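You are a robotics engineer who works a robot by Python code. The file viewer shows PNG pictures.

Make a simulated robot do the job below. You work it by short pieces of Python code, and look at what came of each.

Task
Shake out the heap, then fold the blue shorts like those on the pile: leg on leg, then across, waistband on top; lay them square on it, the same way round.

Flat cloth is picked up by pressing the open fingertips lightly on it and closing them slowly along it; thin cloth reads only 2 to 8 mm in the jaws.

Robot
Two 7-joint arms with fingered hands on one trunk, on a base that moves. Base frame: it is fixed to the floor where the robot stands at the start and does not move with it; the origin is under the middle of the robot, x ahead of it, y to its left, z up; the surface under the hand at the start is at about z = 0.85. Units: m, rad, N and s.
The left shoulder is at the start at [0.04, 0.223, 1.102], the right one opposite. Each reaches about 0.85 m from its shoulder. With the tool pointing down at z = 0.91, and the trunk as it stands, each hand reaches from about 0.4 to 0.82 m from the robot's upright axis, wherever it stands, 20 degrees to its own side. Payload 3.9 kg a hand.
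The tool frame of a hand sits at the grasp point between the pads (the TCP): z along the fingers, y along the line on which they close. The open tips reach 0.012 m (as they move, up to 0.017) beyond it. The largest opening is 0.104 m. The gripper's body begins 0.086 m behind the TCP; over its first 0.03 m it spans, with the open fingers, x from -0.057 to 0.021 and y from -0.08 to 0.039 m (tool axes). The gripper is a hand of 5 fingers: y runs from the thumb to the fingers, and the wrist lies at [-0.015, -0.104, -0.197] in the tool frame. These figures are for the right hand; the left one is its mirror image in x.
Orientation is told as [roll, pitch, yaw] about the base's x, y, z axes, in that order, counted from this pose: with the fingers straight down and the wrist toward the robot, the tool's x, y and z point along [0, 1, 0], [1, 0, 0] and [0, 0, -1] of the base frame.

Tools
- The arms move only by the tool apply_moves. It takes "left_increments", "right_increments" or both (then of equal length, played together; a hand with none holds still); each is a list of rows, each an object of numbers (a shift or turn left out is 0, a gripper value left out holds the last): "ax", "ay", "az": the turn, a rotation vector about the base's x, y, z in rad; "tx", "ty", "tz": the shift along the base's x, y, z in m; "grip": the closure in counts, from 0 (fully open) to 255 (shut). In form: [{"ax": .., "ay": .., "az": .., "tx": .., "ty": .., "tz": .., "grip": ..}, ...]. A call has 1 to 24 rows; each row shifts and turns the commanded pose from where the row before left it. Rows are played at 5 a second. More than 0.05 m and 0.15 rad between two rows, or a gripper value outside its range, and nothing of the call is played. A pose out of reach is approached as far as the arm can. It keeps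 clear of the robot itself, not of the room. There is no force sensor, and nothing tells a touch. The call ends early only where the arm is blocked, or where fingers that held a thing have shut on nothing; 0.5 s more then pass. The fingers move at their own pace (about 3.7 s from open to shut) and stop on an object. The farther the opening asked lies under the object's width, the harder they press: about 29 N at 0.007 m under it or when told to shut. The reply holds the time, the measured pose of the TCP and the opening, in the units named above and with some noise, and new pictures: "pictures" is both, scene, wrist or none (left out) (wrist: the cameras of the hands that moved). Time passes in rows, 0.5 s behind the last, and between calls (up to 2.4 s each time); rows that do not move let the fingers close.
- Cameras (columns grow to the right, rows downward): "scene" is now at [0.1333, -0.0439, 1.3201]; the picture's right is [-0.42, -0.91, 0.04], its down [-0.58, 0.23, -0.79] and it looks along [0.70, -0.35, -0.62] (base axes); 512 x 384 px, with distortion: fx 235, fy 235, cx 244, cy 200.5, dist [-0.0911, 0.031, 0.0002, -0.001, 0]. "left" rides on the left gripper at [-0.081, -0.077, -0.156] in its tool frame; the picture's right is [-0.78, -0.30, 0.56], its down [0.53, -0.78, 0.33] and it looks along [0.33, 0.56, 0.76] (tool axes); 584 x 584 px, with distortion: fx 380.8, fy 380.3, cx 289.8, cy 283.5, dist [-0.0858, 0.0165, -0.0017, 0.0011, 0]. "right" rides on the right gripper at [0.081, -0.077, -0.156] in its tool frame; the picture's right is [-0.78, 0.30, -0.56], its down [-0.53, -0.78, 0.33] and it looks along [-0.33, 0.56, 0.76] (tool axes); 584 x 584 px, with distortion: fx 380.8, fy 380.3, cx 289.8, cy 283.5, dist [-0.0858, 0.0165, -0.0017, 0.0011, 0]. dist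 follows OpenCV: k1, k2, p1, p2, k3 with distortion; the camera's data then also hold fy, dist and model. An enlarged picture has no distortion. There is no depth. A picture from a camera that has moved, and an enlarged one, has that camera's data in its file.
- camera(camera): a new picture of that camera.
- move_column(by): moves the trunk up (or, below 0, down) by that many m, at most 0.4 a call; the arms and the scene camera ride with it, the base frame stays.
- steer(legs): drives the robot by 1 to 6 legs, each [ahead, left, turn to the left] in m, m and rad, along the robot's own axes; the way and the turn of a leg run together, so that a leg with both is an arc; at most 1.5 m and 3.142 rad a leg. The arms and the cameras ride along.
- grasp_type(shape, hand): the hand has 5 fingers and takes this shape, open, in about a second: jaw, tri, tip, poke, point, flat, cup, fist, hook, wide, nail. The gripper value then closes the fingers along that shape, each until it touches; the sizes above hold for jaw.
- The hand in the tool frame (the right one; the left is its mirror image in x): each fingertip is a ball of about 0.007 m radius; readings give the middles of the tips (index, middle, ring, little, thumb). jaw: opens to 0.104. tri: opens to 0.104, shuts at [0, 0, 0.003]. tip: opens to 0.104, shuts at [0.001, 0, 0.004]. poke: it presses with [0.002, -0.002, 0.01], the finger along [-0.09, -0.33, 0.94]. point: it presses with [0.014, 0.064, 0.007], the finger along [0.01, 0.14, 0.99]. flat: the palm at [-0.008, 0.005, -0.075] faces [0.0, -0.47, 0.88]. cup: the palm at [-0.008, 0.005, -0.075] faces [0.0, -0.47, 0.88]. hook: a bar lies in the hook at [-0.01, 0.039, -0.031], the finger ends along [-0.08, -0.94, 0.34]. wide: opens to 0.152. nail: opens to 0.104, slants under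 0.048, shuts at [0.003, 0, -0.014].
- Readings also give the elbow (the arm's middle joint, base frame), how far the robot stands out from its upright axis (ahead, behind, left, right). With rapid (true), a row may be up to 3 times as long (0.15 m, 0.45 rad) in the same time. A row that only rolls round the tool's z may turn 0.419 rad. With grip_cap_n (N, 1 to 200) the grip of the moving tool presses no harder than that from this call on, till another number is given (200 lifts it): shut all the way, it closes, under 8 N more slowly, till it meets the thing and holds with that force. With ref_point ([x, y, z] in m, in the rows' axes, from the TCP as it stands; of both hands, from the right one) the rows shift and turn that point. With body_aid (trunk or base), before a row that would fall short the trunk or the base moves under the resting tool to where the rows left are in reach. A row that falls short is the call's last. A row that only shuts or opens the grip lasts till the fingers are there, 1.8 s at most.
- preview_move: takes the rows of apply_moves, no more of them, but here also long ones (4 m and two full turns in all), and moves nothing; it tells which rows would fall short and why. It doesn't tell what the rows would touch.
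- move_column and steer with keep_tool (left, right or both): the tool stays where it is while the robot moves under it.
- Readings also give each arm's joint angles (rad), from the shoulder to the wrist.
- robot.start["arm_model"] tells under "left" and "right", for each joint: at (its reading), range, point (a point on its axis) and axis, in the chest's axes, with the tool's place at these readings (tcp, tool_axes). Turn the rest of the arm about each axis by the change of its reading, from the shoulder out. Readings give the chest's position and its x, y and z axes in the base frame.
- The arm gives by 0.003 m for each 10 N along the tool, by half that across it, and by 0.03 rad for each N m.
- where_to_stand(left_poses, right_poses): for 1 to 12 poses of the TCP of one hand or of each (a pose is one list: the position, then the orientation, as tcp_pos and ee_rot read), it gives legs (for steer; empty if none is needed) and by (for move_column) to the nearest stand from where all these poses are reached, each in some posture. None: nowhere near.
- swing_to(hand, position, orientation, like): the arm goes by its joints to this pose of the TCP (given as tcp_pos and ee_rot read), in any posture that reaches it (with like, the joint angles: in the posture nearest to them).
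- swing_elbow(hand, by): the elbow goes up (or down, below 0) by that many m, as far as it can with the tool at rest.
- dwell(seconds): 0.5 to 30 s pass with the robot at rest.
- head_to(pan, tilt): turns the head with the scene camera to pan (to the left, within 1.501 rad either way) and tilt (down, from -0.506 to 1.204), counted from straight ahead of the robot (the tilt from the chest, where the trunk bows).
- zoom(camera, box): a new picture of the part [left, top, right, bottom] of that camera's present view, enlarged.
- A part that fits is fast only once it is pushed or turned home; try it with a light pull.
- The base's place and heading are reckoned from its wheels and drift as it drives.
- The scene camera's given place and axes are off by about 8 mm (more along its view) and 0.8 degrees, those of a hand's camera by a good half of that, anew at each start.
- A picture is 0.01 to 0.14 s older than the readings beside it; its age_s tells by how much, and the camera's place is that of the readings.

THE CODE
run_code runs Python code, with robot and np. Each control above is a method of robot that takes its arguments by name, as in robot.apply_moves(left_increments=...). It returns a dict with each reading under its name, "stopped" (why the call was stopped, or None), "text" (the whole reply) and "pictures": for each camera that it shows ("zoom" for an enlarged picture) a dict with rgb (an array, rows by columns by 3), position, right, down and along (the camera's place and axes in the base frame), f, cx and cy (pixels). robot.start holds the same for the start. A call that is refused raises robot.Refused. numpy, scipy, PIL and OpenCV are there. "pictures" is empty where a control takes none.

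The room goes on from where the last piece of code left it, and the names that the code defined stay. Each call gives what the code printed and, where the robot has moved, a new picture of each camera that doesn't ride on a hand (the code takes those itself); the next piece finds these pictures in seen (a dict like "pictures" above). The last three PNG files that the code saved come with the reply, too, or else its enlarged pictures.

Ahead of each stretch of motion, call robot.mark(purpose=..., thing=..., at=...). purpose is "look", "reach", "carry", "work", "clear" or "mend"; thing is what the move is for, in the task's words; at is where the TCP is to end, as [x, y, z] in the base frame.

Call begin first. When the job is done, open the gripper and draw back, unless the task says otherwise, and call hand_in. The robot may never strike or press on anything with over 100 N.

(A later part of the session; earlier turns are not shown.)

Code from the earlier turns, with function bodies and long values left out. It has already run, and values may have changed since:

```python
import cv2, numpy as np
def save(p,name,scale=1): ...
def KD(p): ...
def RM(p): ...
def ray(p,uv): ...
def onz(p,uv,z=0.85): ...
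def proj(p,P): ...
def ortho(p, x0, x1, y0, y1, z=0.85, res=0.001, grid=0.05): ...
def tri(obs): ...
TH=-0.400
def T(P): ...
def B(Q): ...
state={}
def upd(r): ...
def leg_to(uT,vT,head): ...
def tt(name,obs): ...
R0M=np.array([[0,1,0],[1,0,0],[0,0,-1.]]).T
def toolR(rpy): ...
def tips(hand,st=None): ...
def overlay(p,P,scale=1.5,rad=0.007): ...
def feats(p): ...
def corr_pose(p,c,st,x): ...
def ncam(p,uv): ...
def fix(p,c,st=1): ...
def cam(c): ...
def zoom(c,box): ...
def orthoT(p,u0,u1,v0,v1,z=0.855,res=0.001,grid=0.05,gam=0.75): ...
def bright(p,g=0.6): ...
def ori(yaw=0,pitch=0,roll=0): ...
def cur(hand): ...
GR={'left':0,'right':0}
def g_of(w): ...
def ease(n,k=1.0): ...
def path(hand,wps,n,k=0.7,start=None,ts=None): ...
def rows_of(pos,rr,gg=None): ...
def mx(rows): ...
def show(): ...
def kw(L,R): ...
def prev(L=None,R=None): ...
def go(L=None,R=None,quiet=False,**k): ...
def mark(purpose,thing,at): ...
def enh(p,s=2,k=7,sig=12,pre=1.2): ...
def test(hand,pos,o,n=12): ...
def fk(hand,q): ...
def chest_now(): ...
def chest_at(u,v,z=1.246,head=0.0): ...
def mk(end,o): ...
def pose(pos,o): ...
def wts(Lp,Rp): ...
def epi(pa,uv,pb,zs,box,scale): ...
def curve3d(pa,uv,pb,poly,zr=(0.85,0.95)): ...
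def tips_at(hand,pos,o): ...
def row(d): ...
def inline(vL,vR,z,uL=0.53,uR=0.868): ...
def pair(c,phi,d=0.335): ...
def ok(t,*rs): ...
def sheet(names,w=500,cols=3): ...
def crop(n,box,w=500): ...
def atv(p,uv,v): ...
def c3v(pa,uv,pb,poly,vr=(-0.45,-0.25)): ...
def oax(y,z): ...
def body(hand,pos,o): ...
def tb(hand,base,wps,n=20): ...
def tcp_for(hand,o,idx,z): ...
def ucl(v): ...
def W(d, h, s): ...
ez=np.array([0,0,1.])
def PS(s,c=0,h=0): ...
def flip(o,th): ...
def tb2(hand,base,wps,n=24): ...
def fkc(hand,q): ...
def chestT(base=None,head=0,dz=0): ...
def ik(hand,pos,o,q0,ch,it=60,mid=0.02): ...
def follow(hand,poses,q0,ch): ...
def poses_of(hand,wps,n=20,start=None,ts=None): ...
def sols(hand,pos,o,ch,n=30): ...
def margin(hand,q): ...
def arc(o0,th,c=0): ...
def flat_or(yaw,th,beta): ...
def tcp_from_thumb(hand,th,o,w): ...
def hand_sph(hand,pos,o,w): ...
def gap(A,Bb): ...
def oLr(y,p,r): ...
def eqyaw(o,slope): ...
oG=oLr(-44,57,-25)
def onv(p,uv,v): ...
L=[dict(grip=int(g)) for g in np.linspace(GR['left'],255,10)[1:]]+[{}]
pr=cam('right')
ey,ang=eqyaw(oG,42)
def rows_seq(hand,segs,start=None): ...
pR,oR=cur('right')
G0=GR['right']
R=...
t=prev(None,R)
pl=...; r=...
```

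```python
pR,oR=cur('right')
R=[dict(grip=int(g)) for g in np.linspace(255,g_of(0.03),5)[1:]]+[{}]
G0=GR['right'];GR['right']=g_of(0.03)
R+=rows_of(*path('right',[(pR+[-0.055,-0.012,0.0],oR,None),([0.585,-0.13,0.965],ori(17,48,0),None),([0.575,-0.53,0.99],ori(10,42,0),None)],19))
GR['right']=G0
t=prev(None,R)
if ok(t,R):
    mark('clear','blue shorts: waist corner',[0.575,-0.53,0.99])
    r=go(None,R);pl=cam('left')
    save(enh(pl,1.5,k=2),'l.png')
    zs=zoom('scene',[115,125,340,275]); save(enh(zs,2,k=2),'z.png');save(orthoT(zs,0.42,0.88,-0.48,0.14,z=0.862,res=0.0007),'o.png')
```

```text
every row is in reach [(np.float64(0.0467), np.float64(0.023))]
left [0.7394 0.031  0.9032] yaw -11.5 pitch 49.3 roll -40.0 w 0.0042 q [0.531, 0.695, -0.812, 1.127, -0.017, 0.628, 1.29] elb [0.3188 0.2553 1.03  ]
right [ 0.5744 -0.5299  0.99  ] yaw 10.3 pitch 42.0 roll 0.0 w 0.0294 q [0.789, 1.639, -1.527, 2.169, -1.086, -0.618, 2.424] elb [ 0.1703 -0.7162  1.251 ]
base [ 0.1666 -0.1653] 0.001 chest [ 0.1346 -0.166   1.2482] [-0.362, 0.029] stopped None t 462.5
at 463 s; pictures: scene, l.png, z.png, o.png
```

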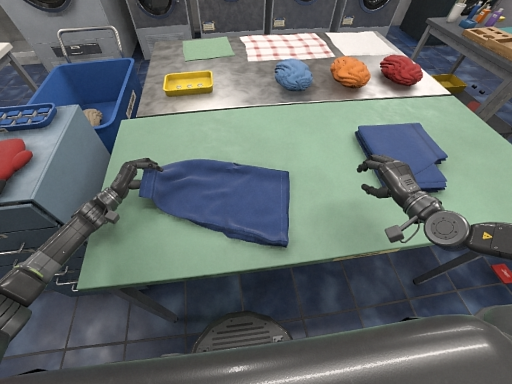

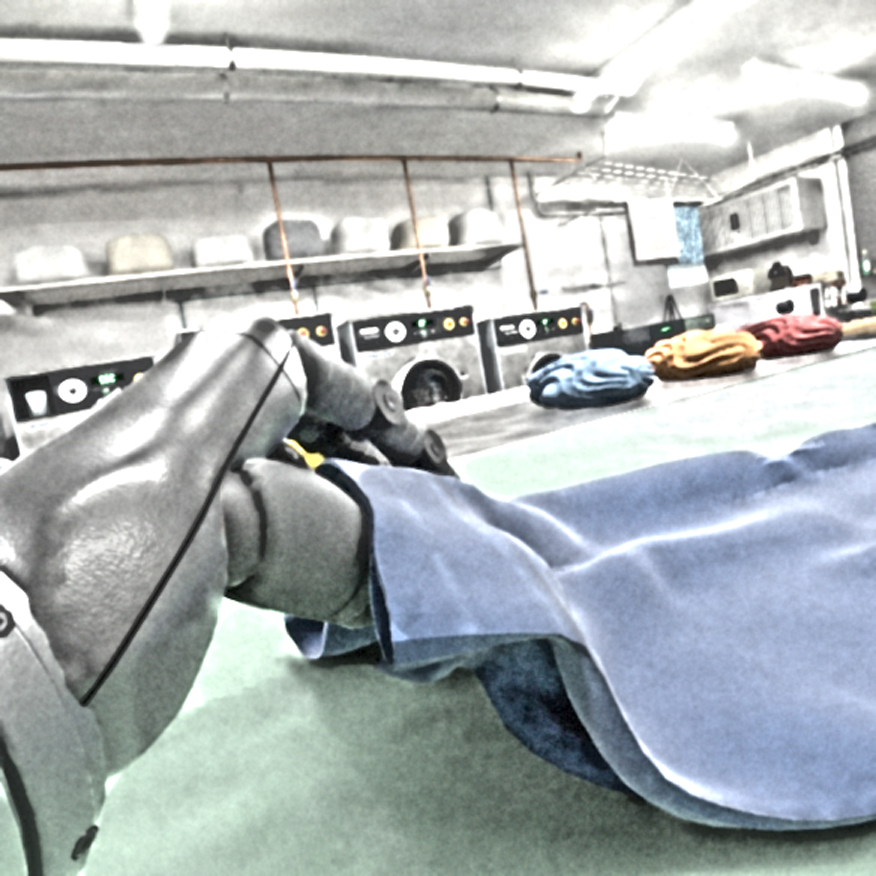

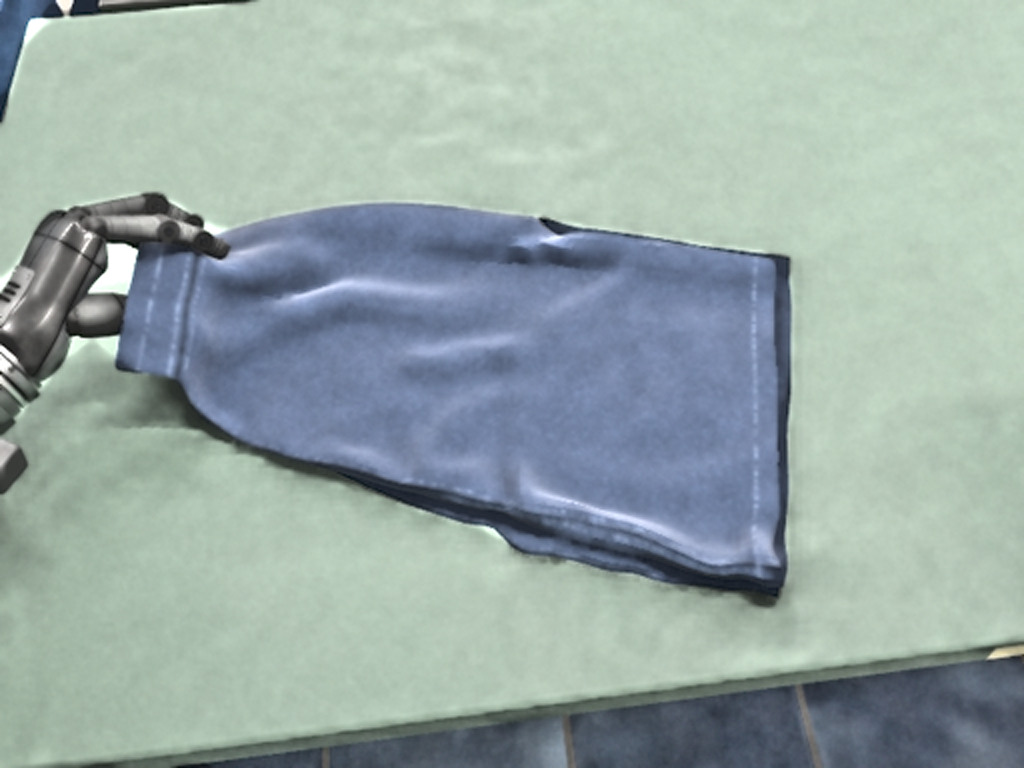

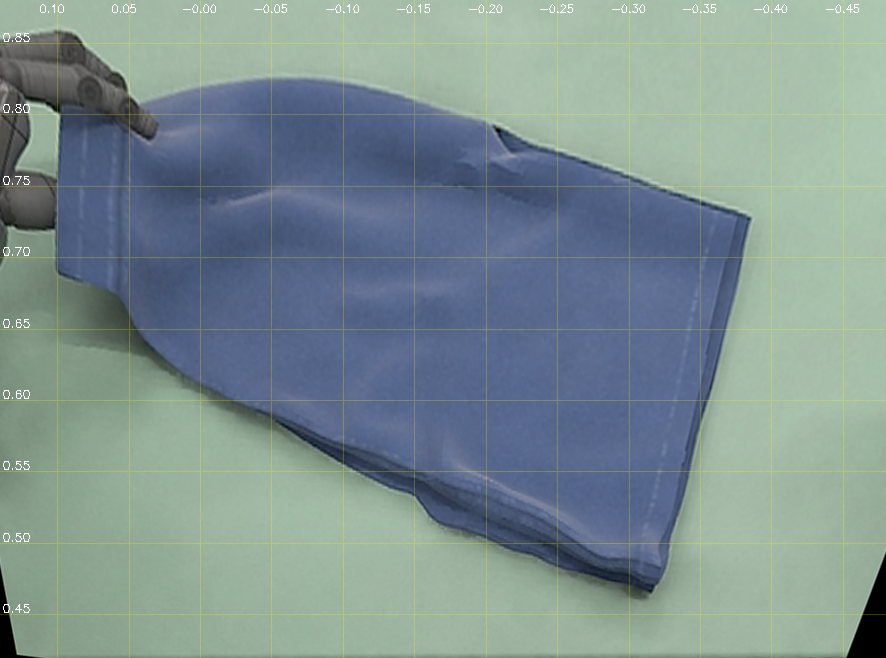

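```python
a7=np.radians(11.5); e1=np.array([-np.sin(a7),-np.cos(a7),0]); e2=np.array([np.cos(a7),-np.sin(a7),0]); W0=np.array([0.755,0.083,0.85])
ey=-57
for bm in (5,20):
  for th,beta in [(135,15),(150,15),(150,25)]:
    for sh in ([0,0.0,0],[0,0.15,0],[0,0.3,0],[-0.06,0.3,0]):
        om=flat_or(ey,85,bm);oe=flat_or(ey,th,beta);sh=np.array(sh)
        segs=[(PS(0.25,0,0.195),om,9),(PS(0.25,0,0.195)+sh+[0,0.001,0],om,5),(PS(0.475,0,0.045)+sh,oe,10)]
        t=robot.preview_move(left_increments=rows_seq('left',segs))['text'].split('\n')[0]
        print(bm,th,beta,sh,t[:130])
```

```text
5 135 15 [0. 0. 0.] left hand would fall short: row 24 (row 24: joint 2 at its end (1 is at the shoulder); short by 0.026 m and 0.087 rad; no clear po
5 135 15 [0.   0.15 0.  ] every row is in reach
5 135 15 [0.  0.3 0. ] every row is in reach
5 135 15 [-0.06  0.3   0.  ] every row is in reach
5 150 15 [0. 0. 0.] left hand would fall short: row 23, 24 (row 23: joint 2 at its end (1 is at the shoulder); short by 0.023 m and 0.087 rad; no clea
5 150 15 [0.   0.15 0.  ] every row is in reach
5 150 15 [0.  0.3 0. ] every row is in reach
5 150 15 [-0.06  0.3   0.  ] every row is in reach
5 150 25 [0. 0. 0.] left hand would fall short: row 22, 23, 24 (row 22: joint 2 at its end (1 is at the shoulder); short by 0.006 m and 0.017 rad; no 
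5 150 25 [0.   0.15 0.  ] every row is in reach
5 150 25 [0.  0.3 0. ] every row is in reach
5 150 25 [-0.06  0.3   0.  ] every row is in reach
20 135 15 [0. 0. 0.] left hand would fall short: row 24 (row 24: joint 2 at its end (1 is at the shoulder); short by 0.029 m and 0.087 rad; no clear po
20 135 15 [0.   0.15 0.  ] every row is in reach
20 135 15 [0.  0.3 0. ] every row is in reach
20 135 15 [-0.06  0.3   0.  ] every row is in reach
20 150 15 [0. 0. 0.] left hand would fall short: row 23, 24 (row 23: joint 2 at its end (1 is at the shoulder); short by 0.027 m and 0.122 rad; no clea
20 150 15 [0.   0.15 0.  ] every row is in reach
20 150 15 [0.  0.3 0. ] every row is in reach
20 150 15 [-0.06  0.3   0.  ] every row is in reach
20 150 25 [0. 0. 0.] left hand would fall short: row 22, 23, 24 (row 22: joint 2 at its end (1 is at the shoulder); short by 0.014 m and 0.052 rad; no 
20 150 25 [0.   0.15 0.  ] every row is in reach
20 150 25 [0.  0.3 0. ] every row is in reach
20 150 25 [-0.06  0.3   0.  ] every row is in reach
at 463 s; pictures: scene
```

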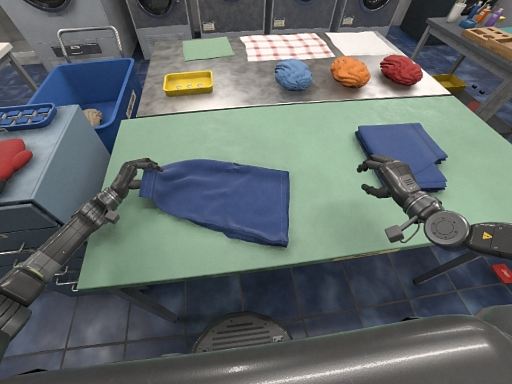

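```python
om=flat_or(ey,85,15)
Lw=[(PS(0.095,-0.005,0.118),flat_or(ey,35,15),None),(PS(0.17,-0.005,0.172),flat_or(ey,62,15),None),(PS(0.25,-0.005,0.195),om,None)]
L=rows_of(*path('left',Lw,20));t=prev(L,None)
if ok(t,L):
    mark('work','blue shorts: fold across',Lw[-1][0])
    r=go(L,None,pictures='wrist');pl=r['pictures']['left'];pr=cam('right')
    save(enh(pl,1.5,k=2),'l.png');save(enh(pr,1.5,k=2),'r.png')
    zs=zoom('scene',[130,80,370,270]); save(enh(zs,2,k=2),'z.png')
```

```text
every row is in reach [(np.float64(0.0236), np.float64(0.113))]
left [ 0.7013 -0.1598  1.0439] yaw -100.2 pitch 5.0 roll 29.3 w 0.003 q [1.641, 0.565, -1.773, 1.578, -1.215, 0.559, 2.061] elb [0.4627 0.2152 1.263 ]
right [ 0.5751 -0.5299  0.9899] yaw 10.3 pitch 42.0 roll 0.0 w 0.0294 q [0.791, 1.639, -1.527, 2.171, -1.082, -0.618, 2.421] elb [ 0.1707 -0.7171  1.251 ]
base [ 0.1666 -0.1653] 0.001 chest [ 0.1351 -0.1668  1.2482] [-0.362, 0.029] stopped None t 467.8
at 468 s; pictures: scene, l.png, r.png, z.png
```

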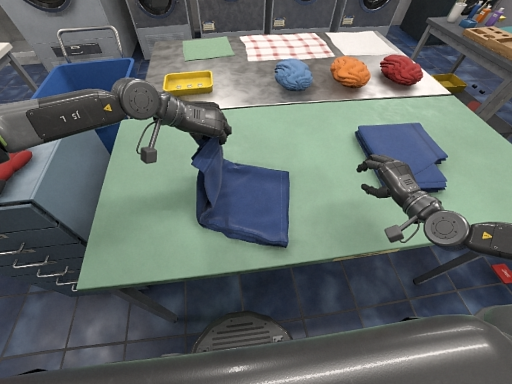

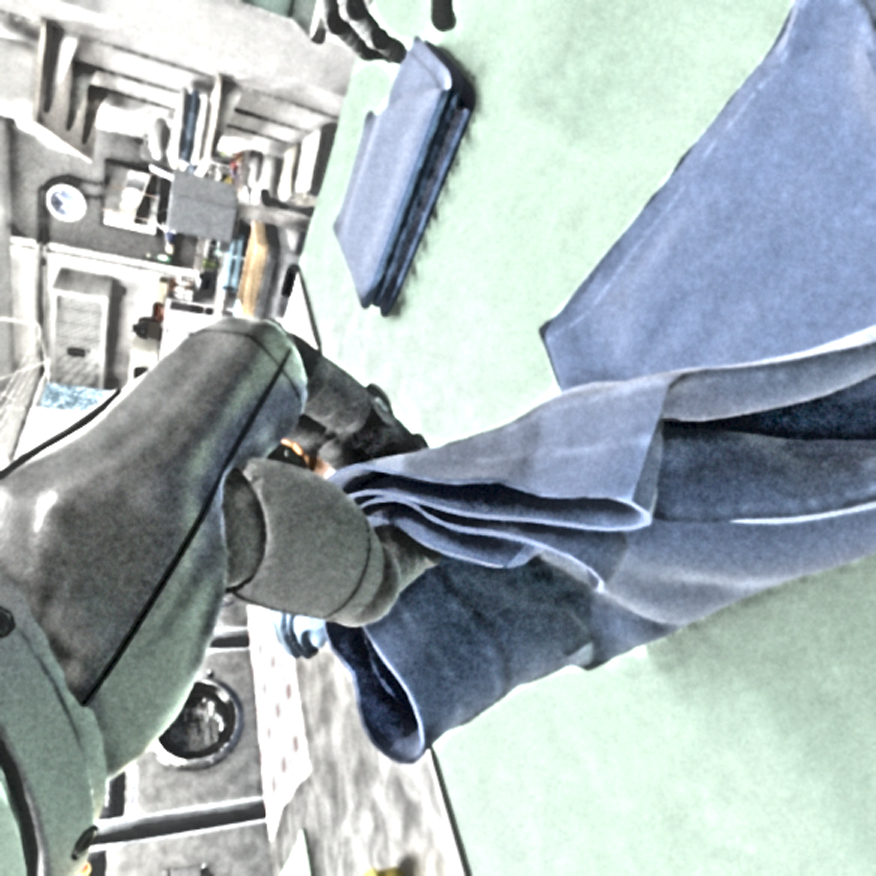

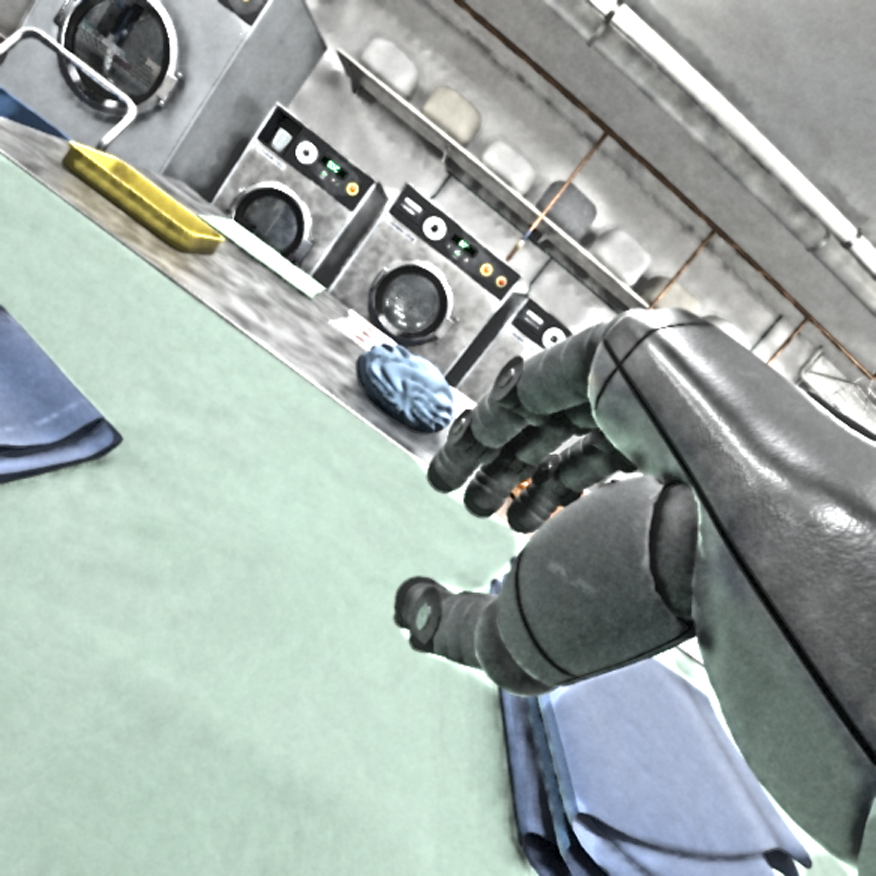

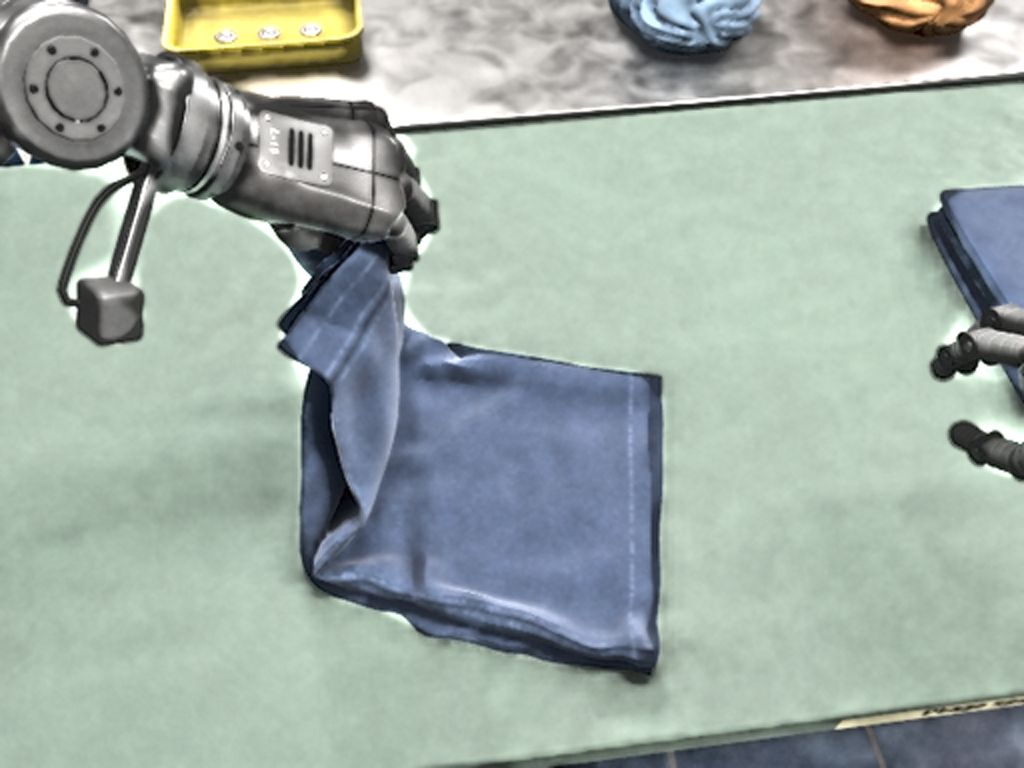

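```python
tt('near corner',[(pl,(648,522),1.5),(zs,(283,330),2)])
for z in (0.98,1.0,1.02,1.04): print(z,np.round(T(onz(pl,[np.array([410,760])/1.5],z)),3))
r=upd(robot.steer(legs=[leg_to(0.175,-0.345,TH)],keep_tool='left')); show()
b0=np.array([*T([state['robot x, y, heading'][0],state['robot x, y, heading'][1],0])[:2],0])
zs=zoom('scene',[70,80,310,270]); save(enh(zs,2,k=2),'z.png')
for th,beta in [(135,15),(150,15),(150,25),(160,20)]:
    oe=flat_or(ey,th,beta)
    Lw=[(PS(0.36,-0.005,0.125),flat_or(ey,(85+th)/2+8,(15+beta)/2),None),(PS(0.46,-0.005,0.052),oe,None)]
    L=rows_of(*path('left',Lw,18));print(th,beta,(lambda S:(S[:,2]-S[:,3]).min())(hand_sph('left',Lw[-1][0],oe,0.03)));t=prev(L,None)
```

```text
near corner [ 0.6318 -0.1018  1.0493] [0.0024 0.0024]
0.98 [[ 0.907 -0.156  0.98 ]]
1.0 [[ 0.863 -0.142  1.   ]]
1.02 [[ 0.82  -0.128  1.02 ]]
1.04 [[ 0.776 -0.114  1.04 ]]
left [ 0.7003 -0.1615  1.044 ] yaw -100.4 pitch 5.0 roll 29.4 w 0.003 q [1.524, 0.976, -1.607, 1.602, -0.981, 0.808, 1.597] elb [0.3846 0.1355 1.238 ]
right [ 0.5799 -0.7116  0.9904] yaw 10.1 pitch 42.1 roll 0.0 w 0.0294 q [0.791, 1.639, -1.527, 2.169, -1.084, -0.618, 2.423] elb [ 0.1754 -0.8976  1.251 ]
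base [ 0.1702 -0.3433] -0.011 chest [ 0.1412 -0.3461  1.2482] [-0.362, 0.029] stopped None t 472.8
135 15 0.8745346866454721
every row is in reach [(np.float64(0.0206), np.float64(0.074))]
150 15 0.8709973339301177
every row is in reach [(np.float64(0.0211), np.float64(0.088))]
150 25 0.8741576778464328
every row is in reach [(np.float64(0.021), np.float64(0.089))]
160 20 0.8693372161637134
every row is in reach [(np.float64(0.0206), np.float64(0.102))]
at 473 s; pictures: scene, z.png
```

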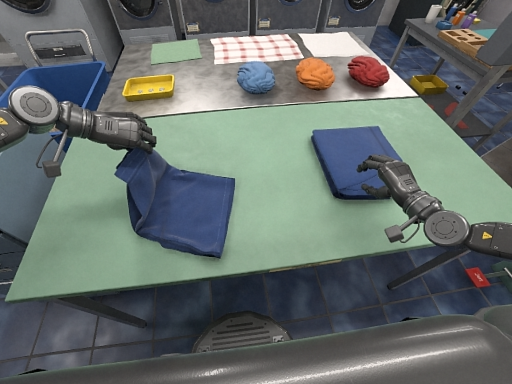

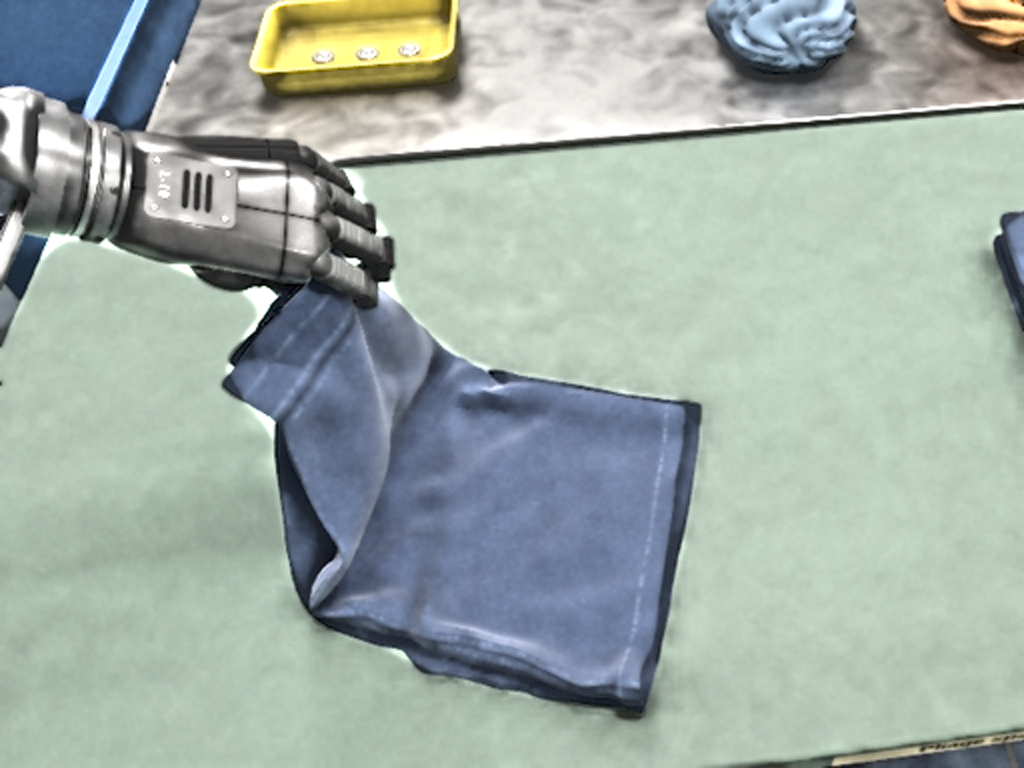

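```python
Lw=[(PS(0.345,-0.005,0.152),flat_or(ey,120,18),None),(PS(0.43,-0.005,0.085),flat_or(ey,148,20),None)]
L=rows_of(*path('left',Lw,15));t=prev(L,None)
if ok(t,L):
    mark('work','blue shorts: fold across',PS(0.475,-0.005,0.04))
    r=go(L,None,pictures='wrist');pl=r['pictures']['left']
    save(enh(pl,1.5,k=2),'l.png')
    zs=zoom('scene',[100,115,300,275]); save(enh(zs,2,k=2),'z.png')
```

```text
every row is in reach [(np.float64(0.02), np.float64(0.103))]
left [ 0.6646 -0.3375  0.9347] yaw -130.2 pitch -52.5 roll 10.2 w 0.003 q [1.679, 0.031, -2.07, 1.443, -1.709, 1.159, 2.231] elb [ 0.51   -0.1329  1.273 ]
right [ 0.5804 -0.7122  0.9899] yaw 10.1 pitch 42.0 roll 0.1 w 0.0294 q [0.791, 1.637, -1.527, 2.175, -1.077, -0.62, 2.414] elb [ 0.1754 -0.8976  1.251 ]
base [ 0.1702 -0.3432] -0.011 chest [ 0.1419 -0.3484  1.2482] [-0.362, 0.029] stopped None t 476.8
at 477 s; pictures: scene, l.png, z.png
```

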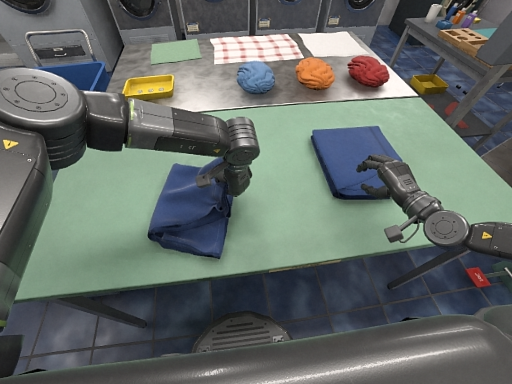

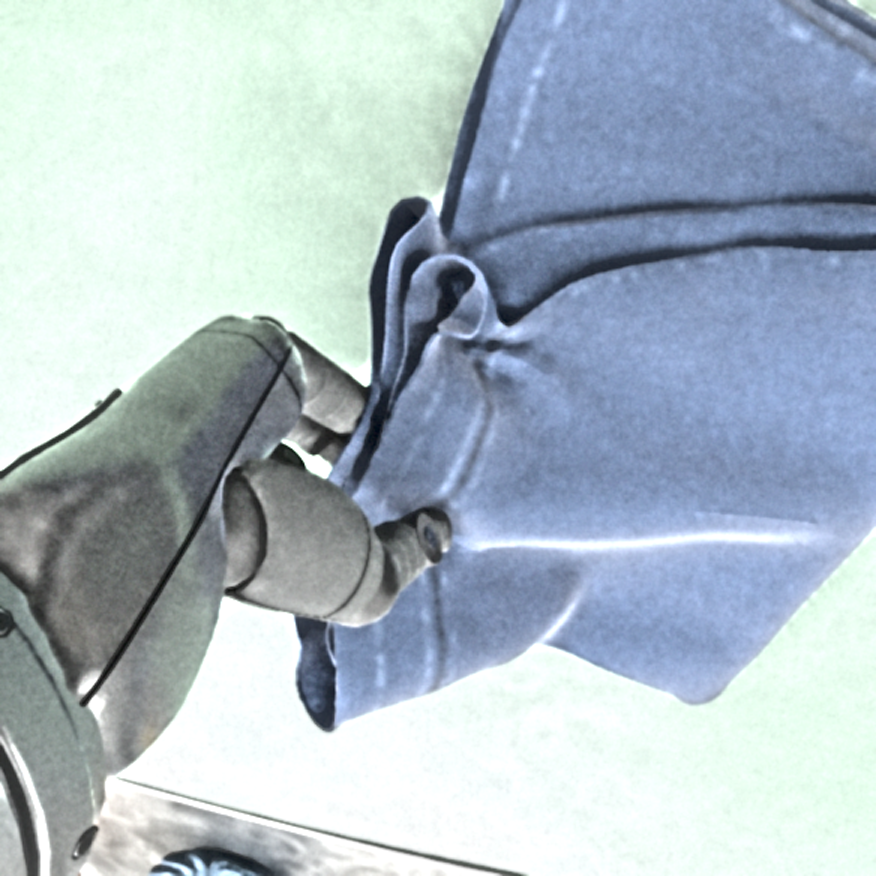

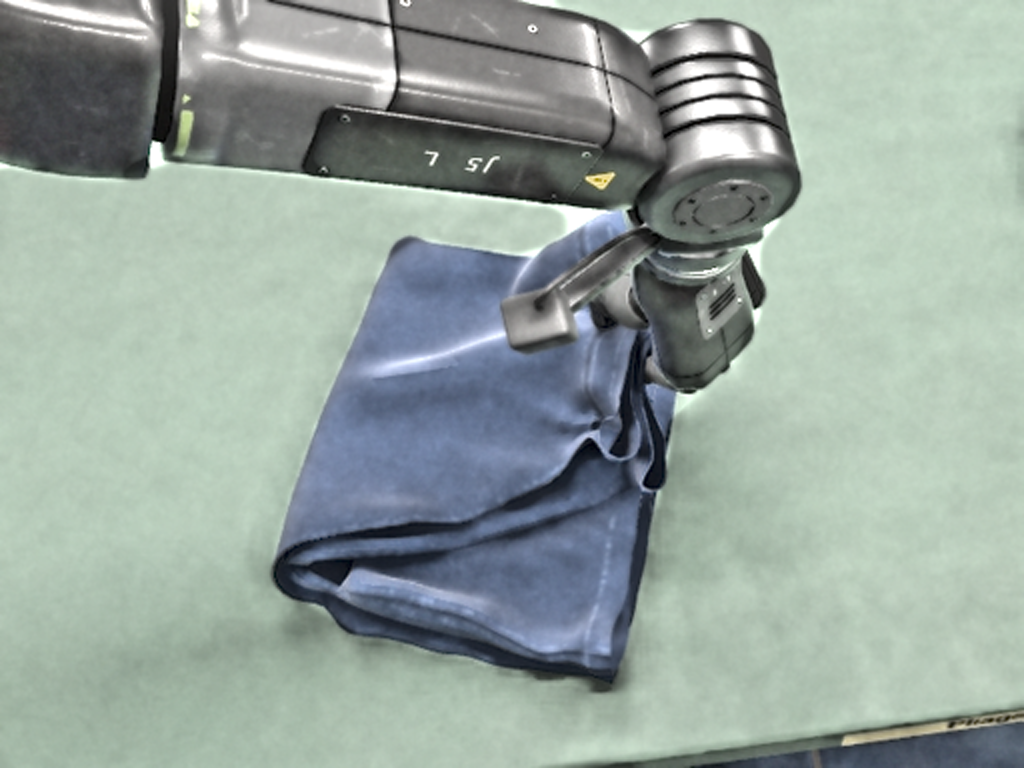

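```python
save(orthoT(zs,0.42,0.88,-0.50,-0.06,z=0.87,res=0.0006),'o.png')
def SC(P): P=np.array(P)-W0;return np.round([P@e1,P@e2,P[2]],3)
X=tt('far fold corner',[(pl,(703,703),1.5),(zs,(405,238),2)]);print(SC(T(X)))
X=tt('upper-half waist corner',[(pl,(410,198),1.5),(zs,(655,490),2)]);print(SC(T(X)))
X=tt('curl',[(pl,(450,255),1.5),(zs,(622,460),2)]);print(SC(T(X)))
for nm,uv,z in [('near fold',(273,572),0.867),('mid fold',(330,395),0.867),('hem outer',(612,680),0.855),('hem mid',(655,495),0.855)]:
    P=T(onz(zs,[np.array(uv)/2],z))[0];print(nm,np.round(P,3),SC(P))
zl=zoom('left',[230,110,390,270]); save(enh(zl,1.5,k=3),'l.png')
```

```text
far fold corner [ 0.815  -0.195   0.8692] [0.0002 0.0002]
[0.26  0.114 0.019]
upper-half waist corner [ 0.5673 -0.3566  0.892 ] [0.0014 0.0014]
[ 0.468 -0.096  0.042]
curl [ 0.5807 -0.3398  0.9083] [0.0018 0.0018]
[ 0.449 -0.087  0.058]
near fold [ 0.556 -0.127  0.867] [ 0.245 -0.154  0.017]
mid fold [ 0.681 -0.15   0.867] [ 0.243 -0.026  0.017]
hem outer [ 0.468 -0.32   0.855] [ 0.452 -0.201  0.005]
hem mid [ 0.585 -0.355  0.855] [ 0.463 -0.08   0.005]
at 477 s; pictures: o.png, l.png
```

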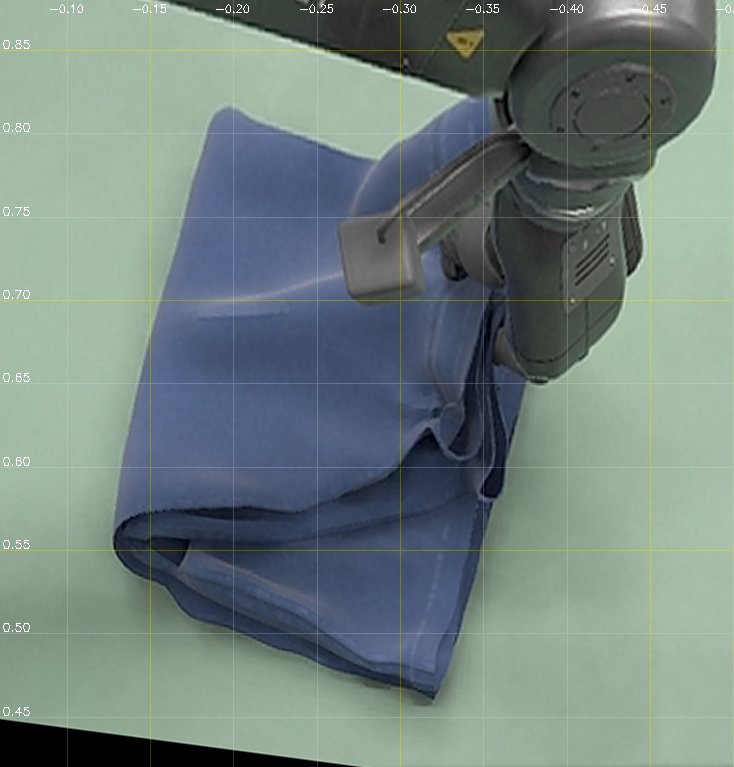

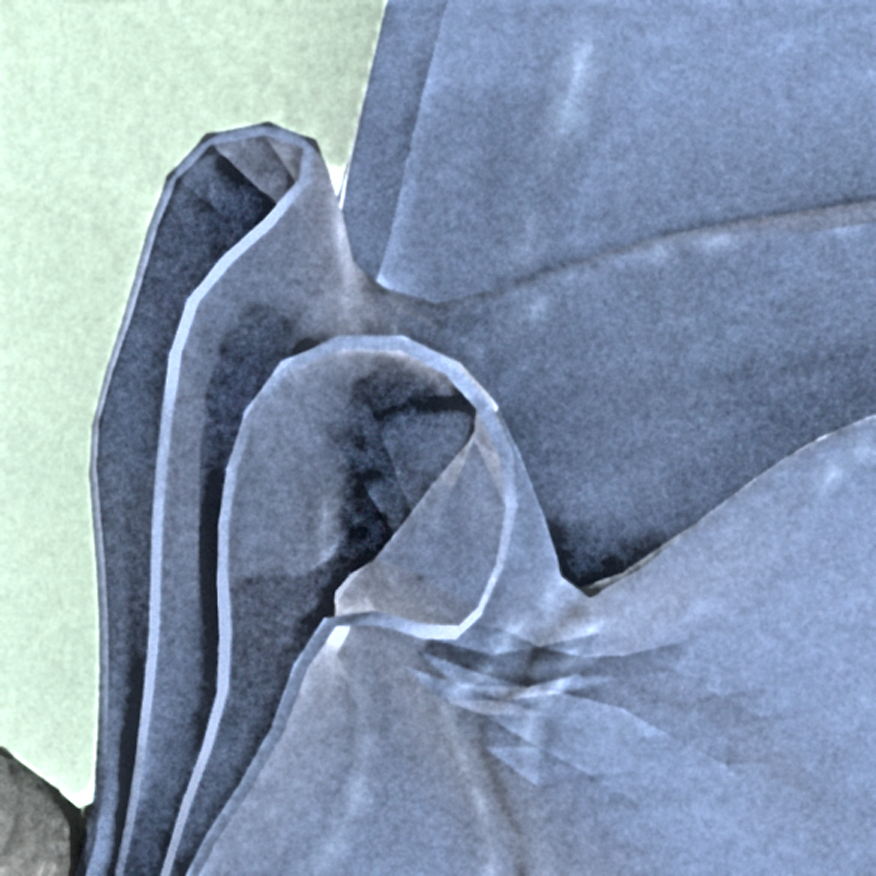

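```python
oe=flat_or(ey,150,20)
Lw=[(PS(0.476,-0.005,0.044),oe,None)]
print((lambda S:(S[:,2]-S[:,3]).min())(hand_sph('left',Lw[-1][0],oe,0.003)))
L=rows_of(*path('left',Lw,7));t=prev(L,None)
if ok(t,L):
    r=go(L,None,pictures='wrist');pl=r['pictures']['left']
    print(T(tips('left')))
    save(enh(pl,1.5,k=2),'l.png')
    zs=zoom('scene',[100,115,300,275]); save(enh(zs,2,k=2),'z.png');save(orthoT(zs,0.42,0.88,-0.50,-0.06,z=0.87,res=0.0006),'o.png')
```

```text
0.8758527103722842
every row is in reach [(np.float64(0.0122), np.float64(0.008))]
left [ 0.6553 -0.3827  0.8935] yaw -132.3 pitch -54.6 roll 7.9 w 0.003 q [1.485, -0.099, -1.972, 1.258, -1.857, 1.276, 2.222] elb [ 0.5045 -0.1765  1.211 ]
right [ 0.5803 -0.7123  0.9897] yaw 10.1 pitch 42.0 roll 0.0 w 0.0294 q [0.791, 1.639, -1.525, 2.176, -1.073, -0.618, 2.412] elb [ 0.1754 -0.8976  1.25  ]
base [ 0.1702 -0.3432] -0.011 chest [ 0.1418 -0.3487  1.2476] [-0.362, 0.029] stopped None t 478.8
[[ 0.6504 -0.3824  0.8806]
 [ 0.6614 -0.3935  0.8845]
 [ 0.6727 -0.4049  0.893 ]
 [ 0.6732 -0.4216  0.8997]
 [ 0.6566 -0.3818  0.8953]]
at 479 s; pictures: scene, l.png, z.png, o.png
```

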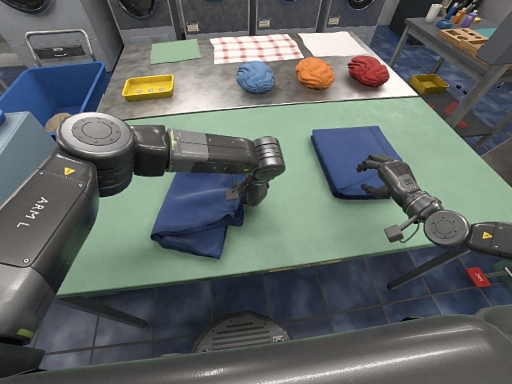

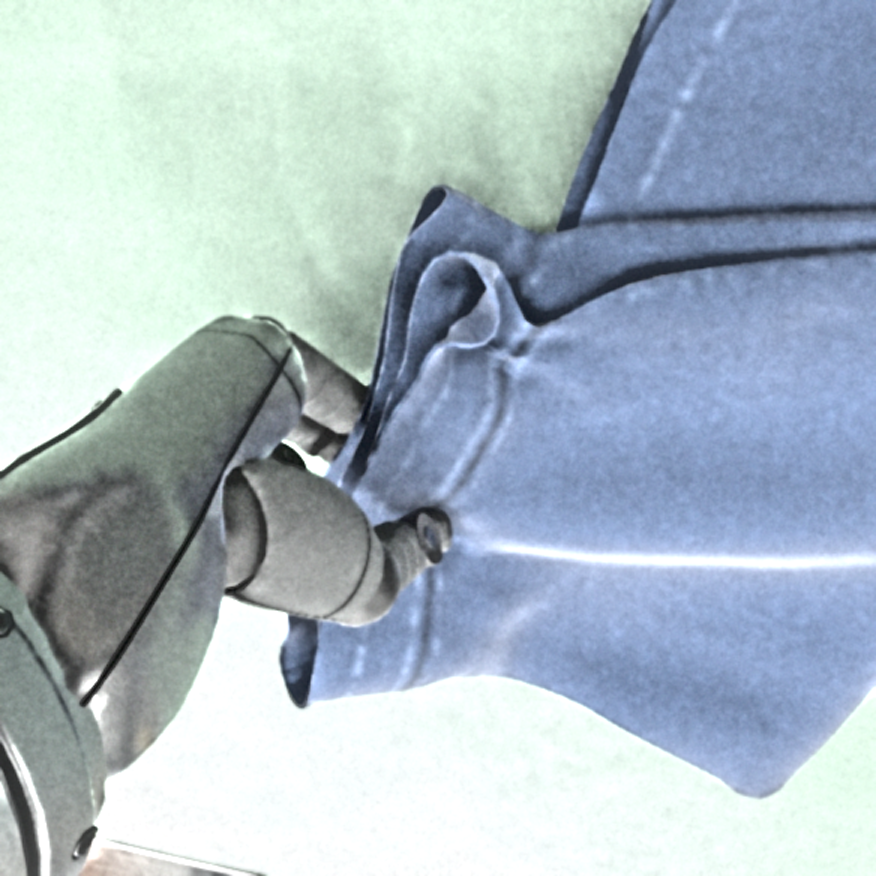

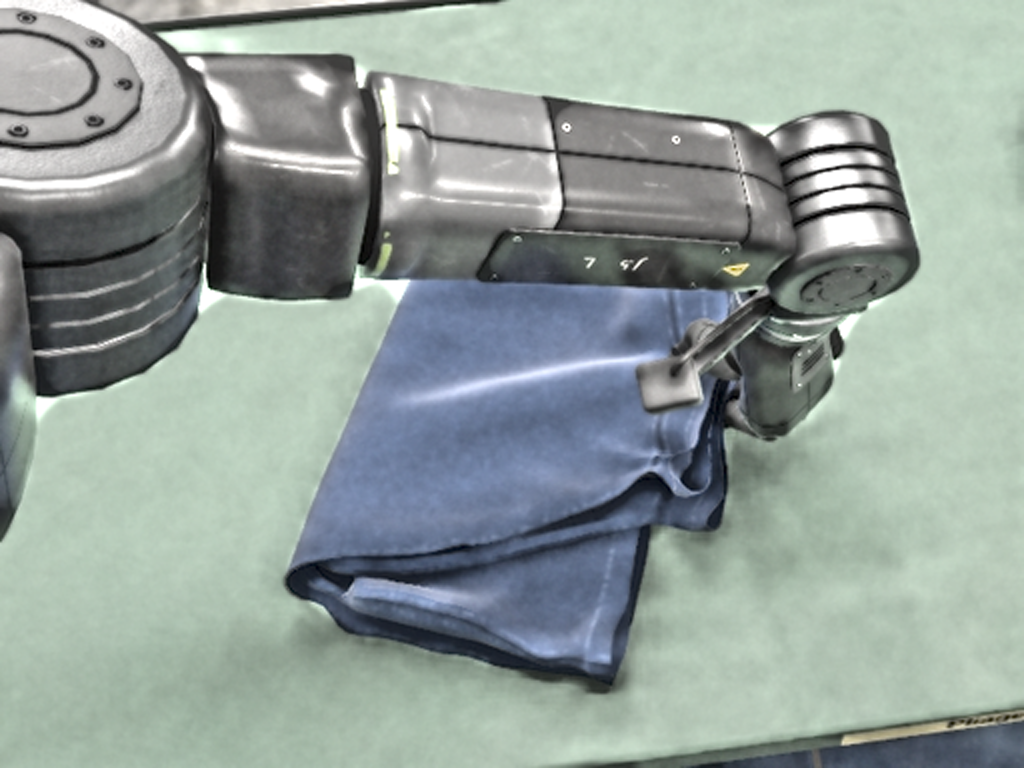

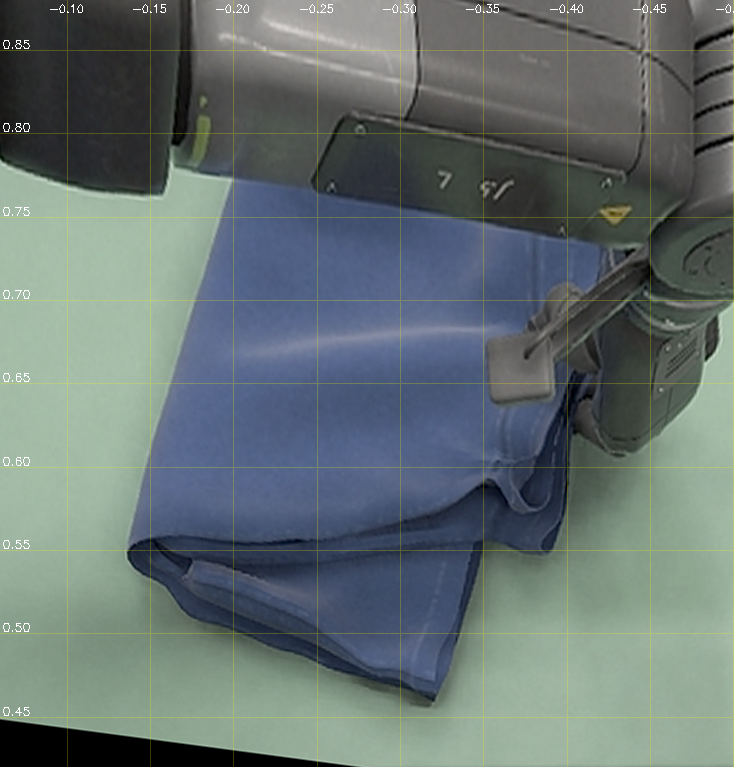

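```python
for nm,uv,zz in [('far waist',(303,707),(0.88,0.90,0.92)),('concave',(480,677),(0.865,0.875,0.89)),('edge',(620,728),(0.865,0.872)),('far fold',(762,797),(0.865,0.87)),('near waist',(440,186),(0.86,0.87)),('hem',(560,228),(0.855,))]:
    print(nm,[(np.round(P,3).tolist(),SC(P)[:2].tolist()) for P in [T(onz(pl,[np.array(uv)/1.5],z))[0] for z in zz]])
save(orthoT(pl,0.42,0.88,-0.50,-0.06,z=0.87,res=0.0006),'o.png')
```

```text
far waist [([0.791, -0.446, 0.88], [0.511, 0.141]), ([0.759, -0.436, 0.9], [0.508, 0.107]), ([0.726, -0.426, 0.92], [0.505, 0.073])]
concave [([0.768, -0.361, 0.865], [0.433, 0.101]), ([0.754, -0.362, 0.875], [0.436, 0.088]), ([0.734, -0.362, 0.89], [0.441, 0.068])]
edge [([0.794, -0.29, 0.865], [0.358, 0.112]), ([0.783, -0.293, 0.872], [0.363, 0.103])]
far fold [([0.842, -0.204, 0.865], [0.263, 0.142]), ([0.833, -0.208, 0.87], [0.27, 0.134])]
near waist [([0.553, -0.39, 0.86], [0.504, -0.103]), ([0.552, -0.389, 0.87], [0.503, -0.105])]
hem [([0.564, -0.353, 0.855], [0.465, -0.1])]
at 479 s; pictures: o.png
```

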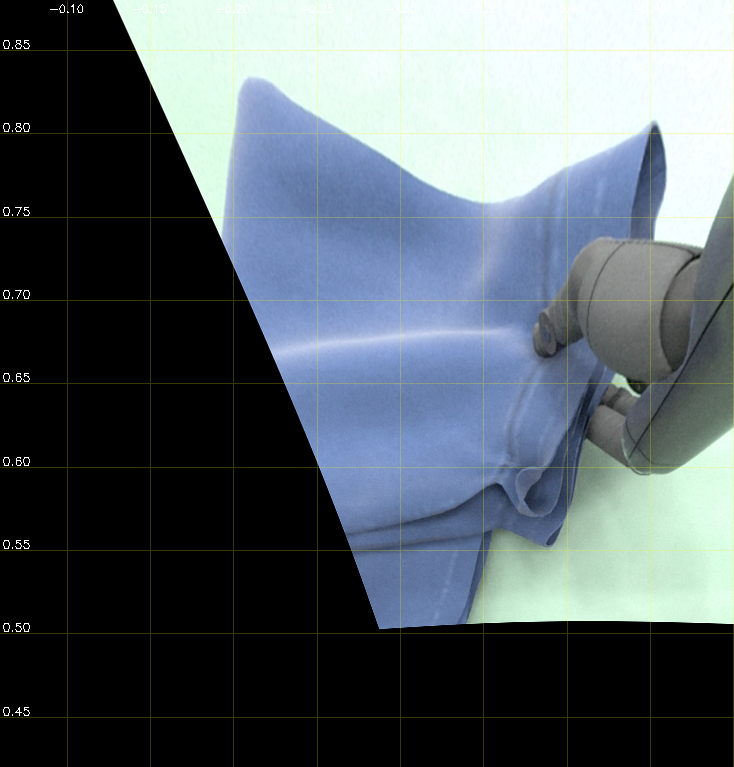

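```python
pL,oL=cur('left');yL=(oL.as_matrix()@R0M)[:,1]
g=g_of(0.03)
p1=pL+e1*0.009-ez*0.004
p2=p1-yL*0.010+e1*0.004
L=rows_of(*path('left',[(p1,oL,None)],2))
L+=rows_of(*path('left',[(p2,oL,g)],4,start=(p1,oL)))+[{}]
G0=GR['left'];GR['left']=g
L+=rows_of(*path('left',[(p2+e1*0.055+ez*0.002,oL,None),(p2+e1*0.07+ez*0.04,flat_or(ey,135,20),None),(p2+e1*0.01+ez*0.11,flat_or(ey,105,18),None)],14,start=(p2,oL)))
GR['left']=G0
t=prev(L,None)
if ok(t,L):
    mark('clear','blue shorts: waistband',p2+e1*0.01+ez*0.11)
    r=go(L,None,pictures='wrist');pl=r['pictures']['left']
    save(enh(pl,1.5,k=2),'l.png')
    zs=zoom('scene',[100,115,300,275]); save(enh(zs,2,k=2),'z.png');save(orthoT(zs,0.42,0.88,-0.50,-0.06,z=0.87,res=0.0006),'o.png')
```

```text
every row is in reach [(np.float64(0.0187), np.float64(0.095))]
left [ 0.655  -0.401   1.0083] yaw -106.3 pitch -14.4 roll 26.2 w 0.0282 q [1.265, 0.297, -1.278, 1.618, -1.93, 1.211, 2.344] elb [ 0.4894 -0.0482  1.157 ]
right [ 0.5802 -0.7124  0.9898] yaw 10.1 pitch 42.0 roll 0.1 w 0.0294 q [0.791, 1.639, -1.527, 2.173, -1.08, -0.618, 2.417] elb [ 0.1754 -0.8976  1.251 ]
base [ 0.1702 -0.3432] -0.011 chest [ 0.1417 -0.3479  1.2481] [-0.362, 0.029] stopped None t 484.0
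at 484 s; pictures: scene, l.png, z.png, o.png
```

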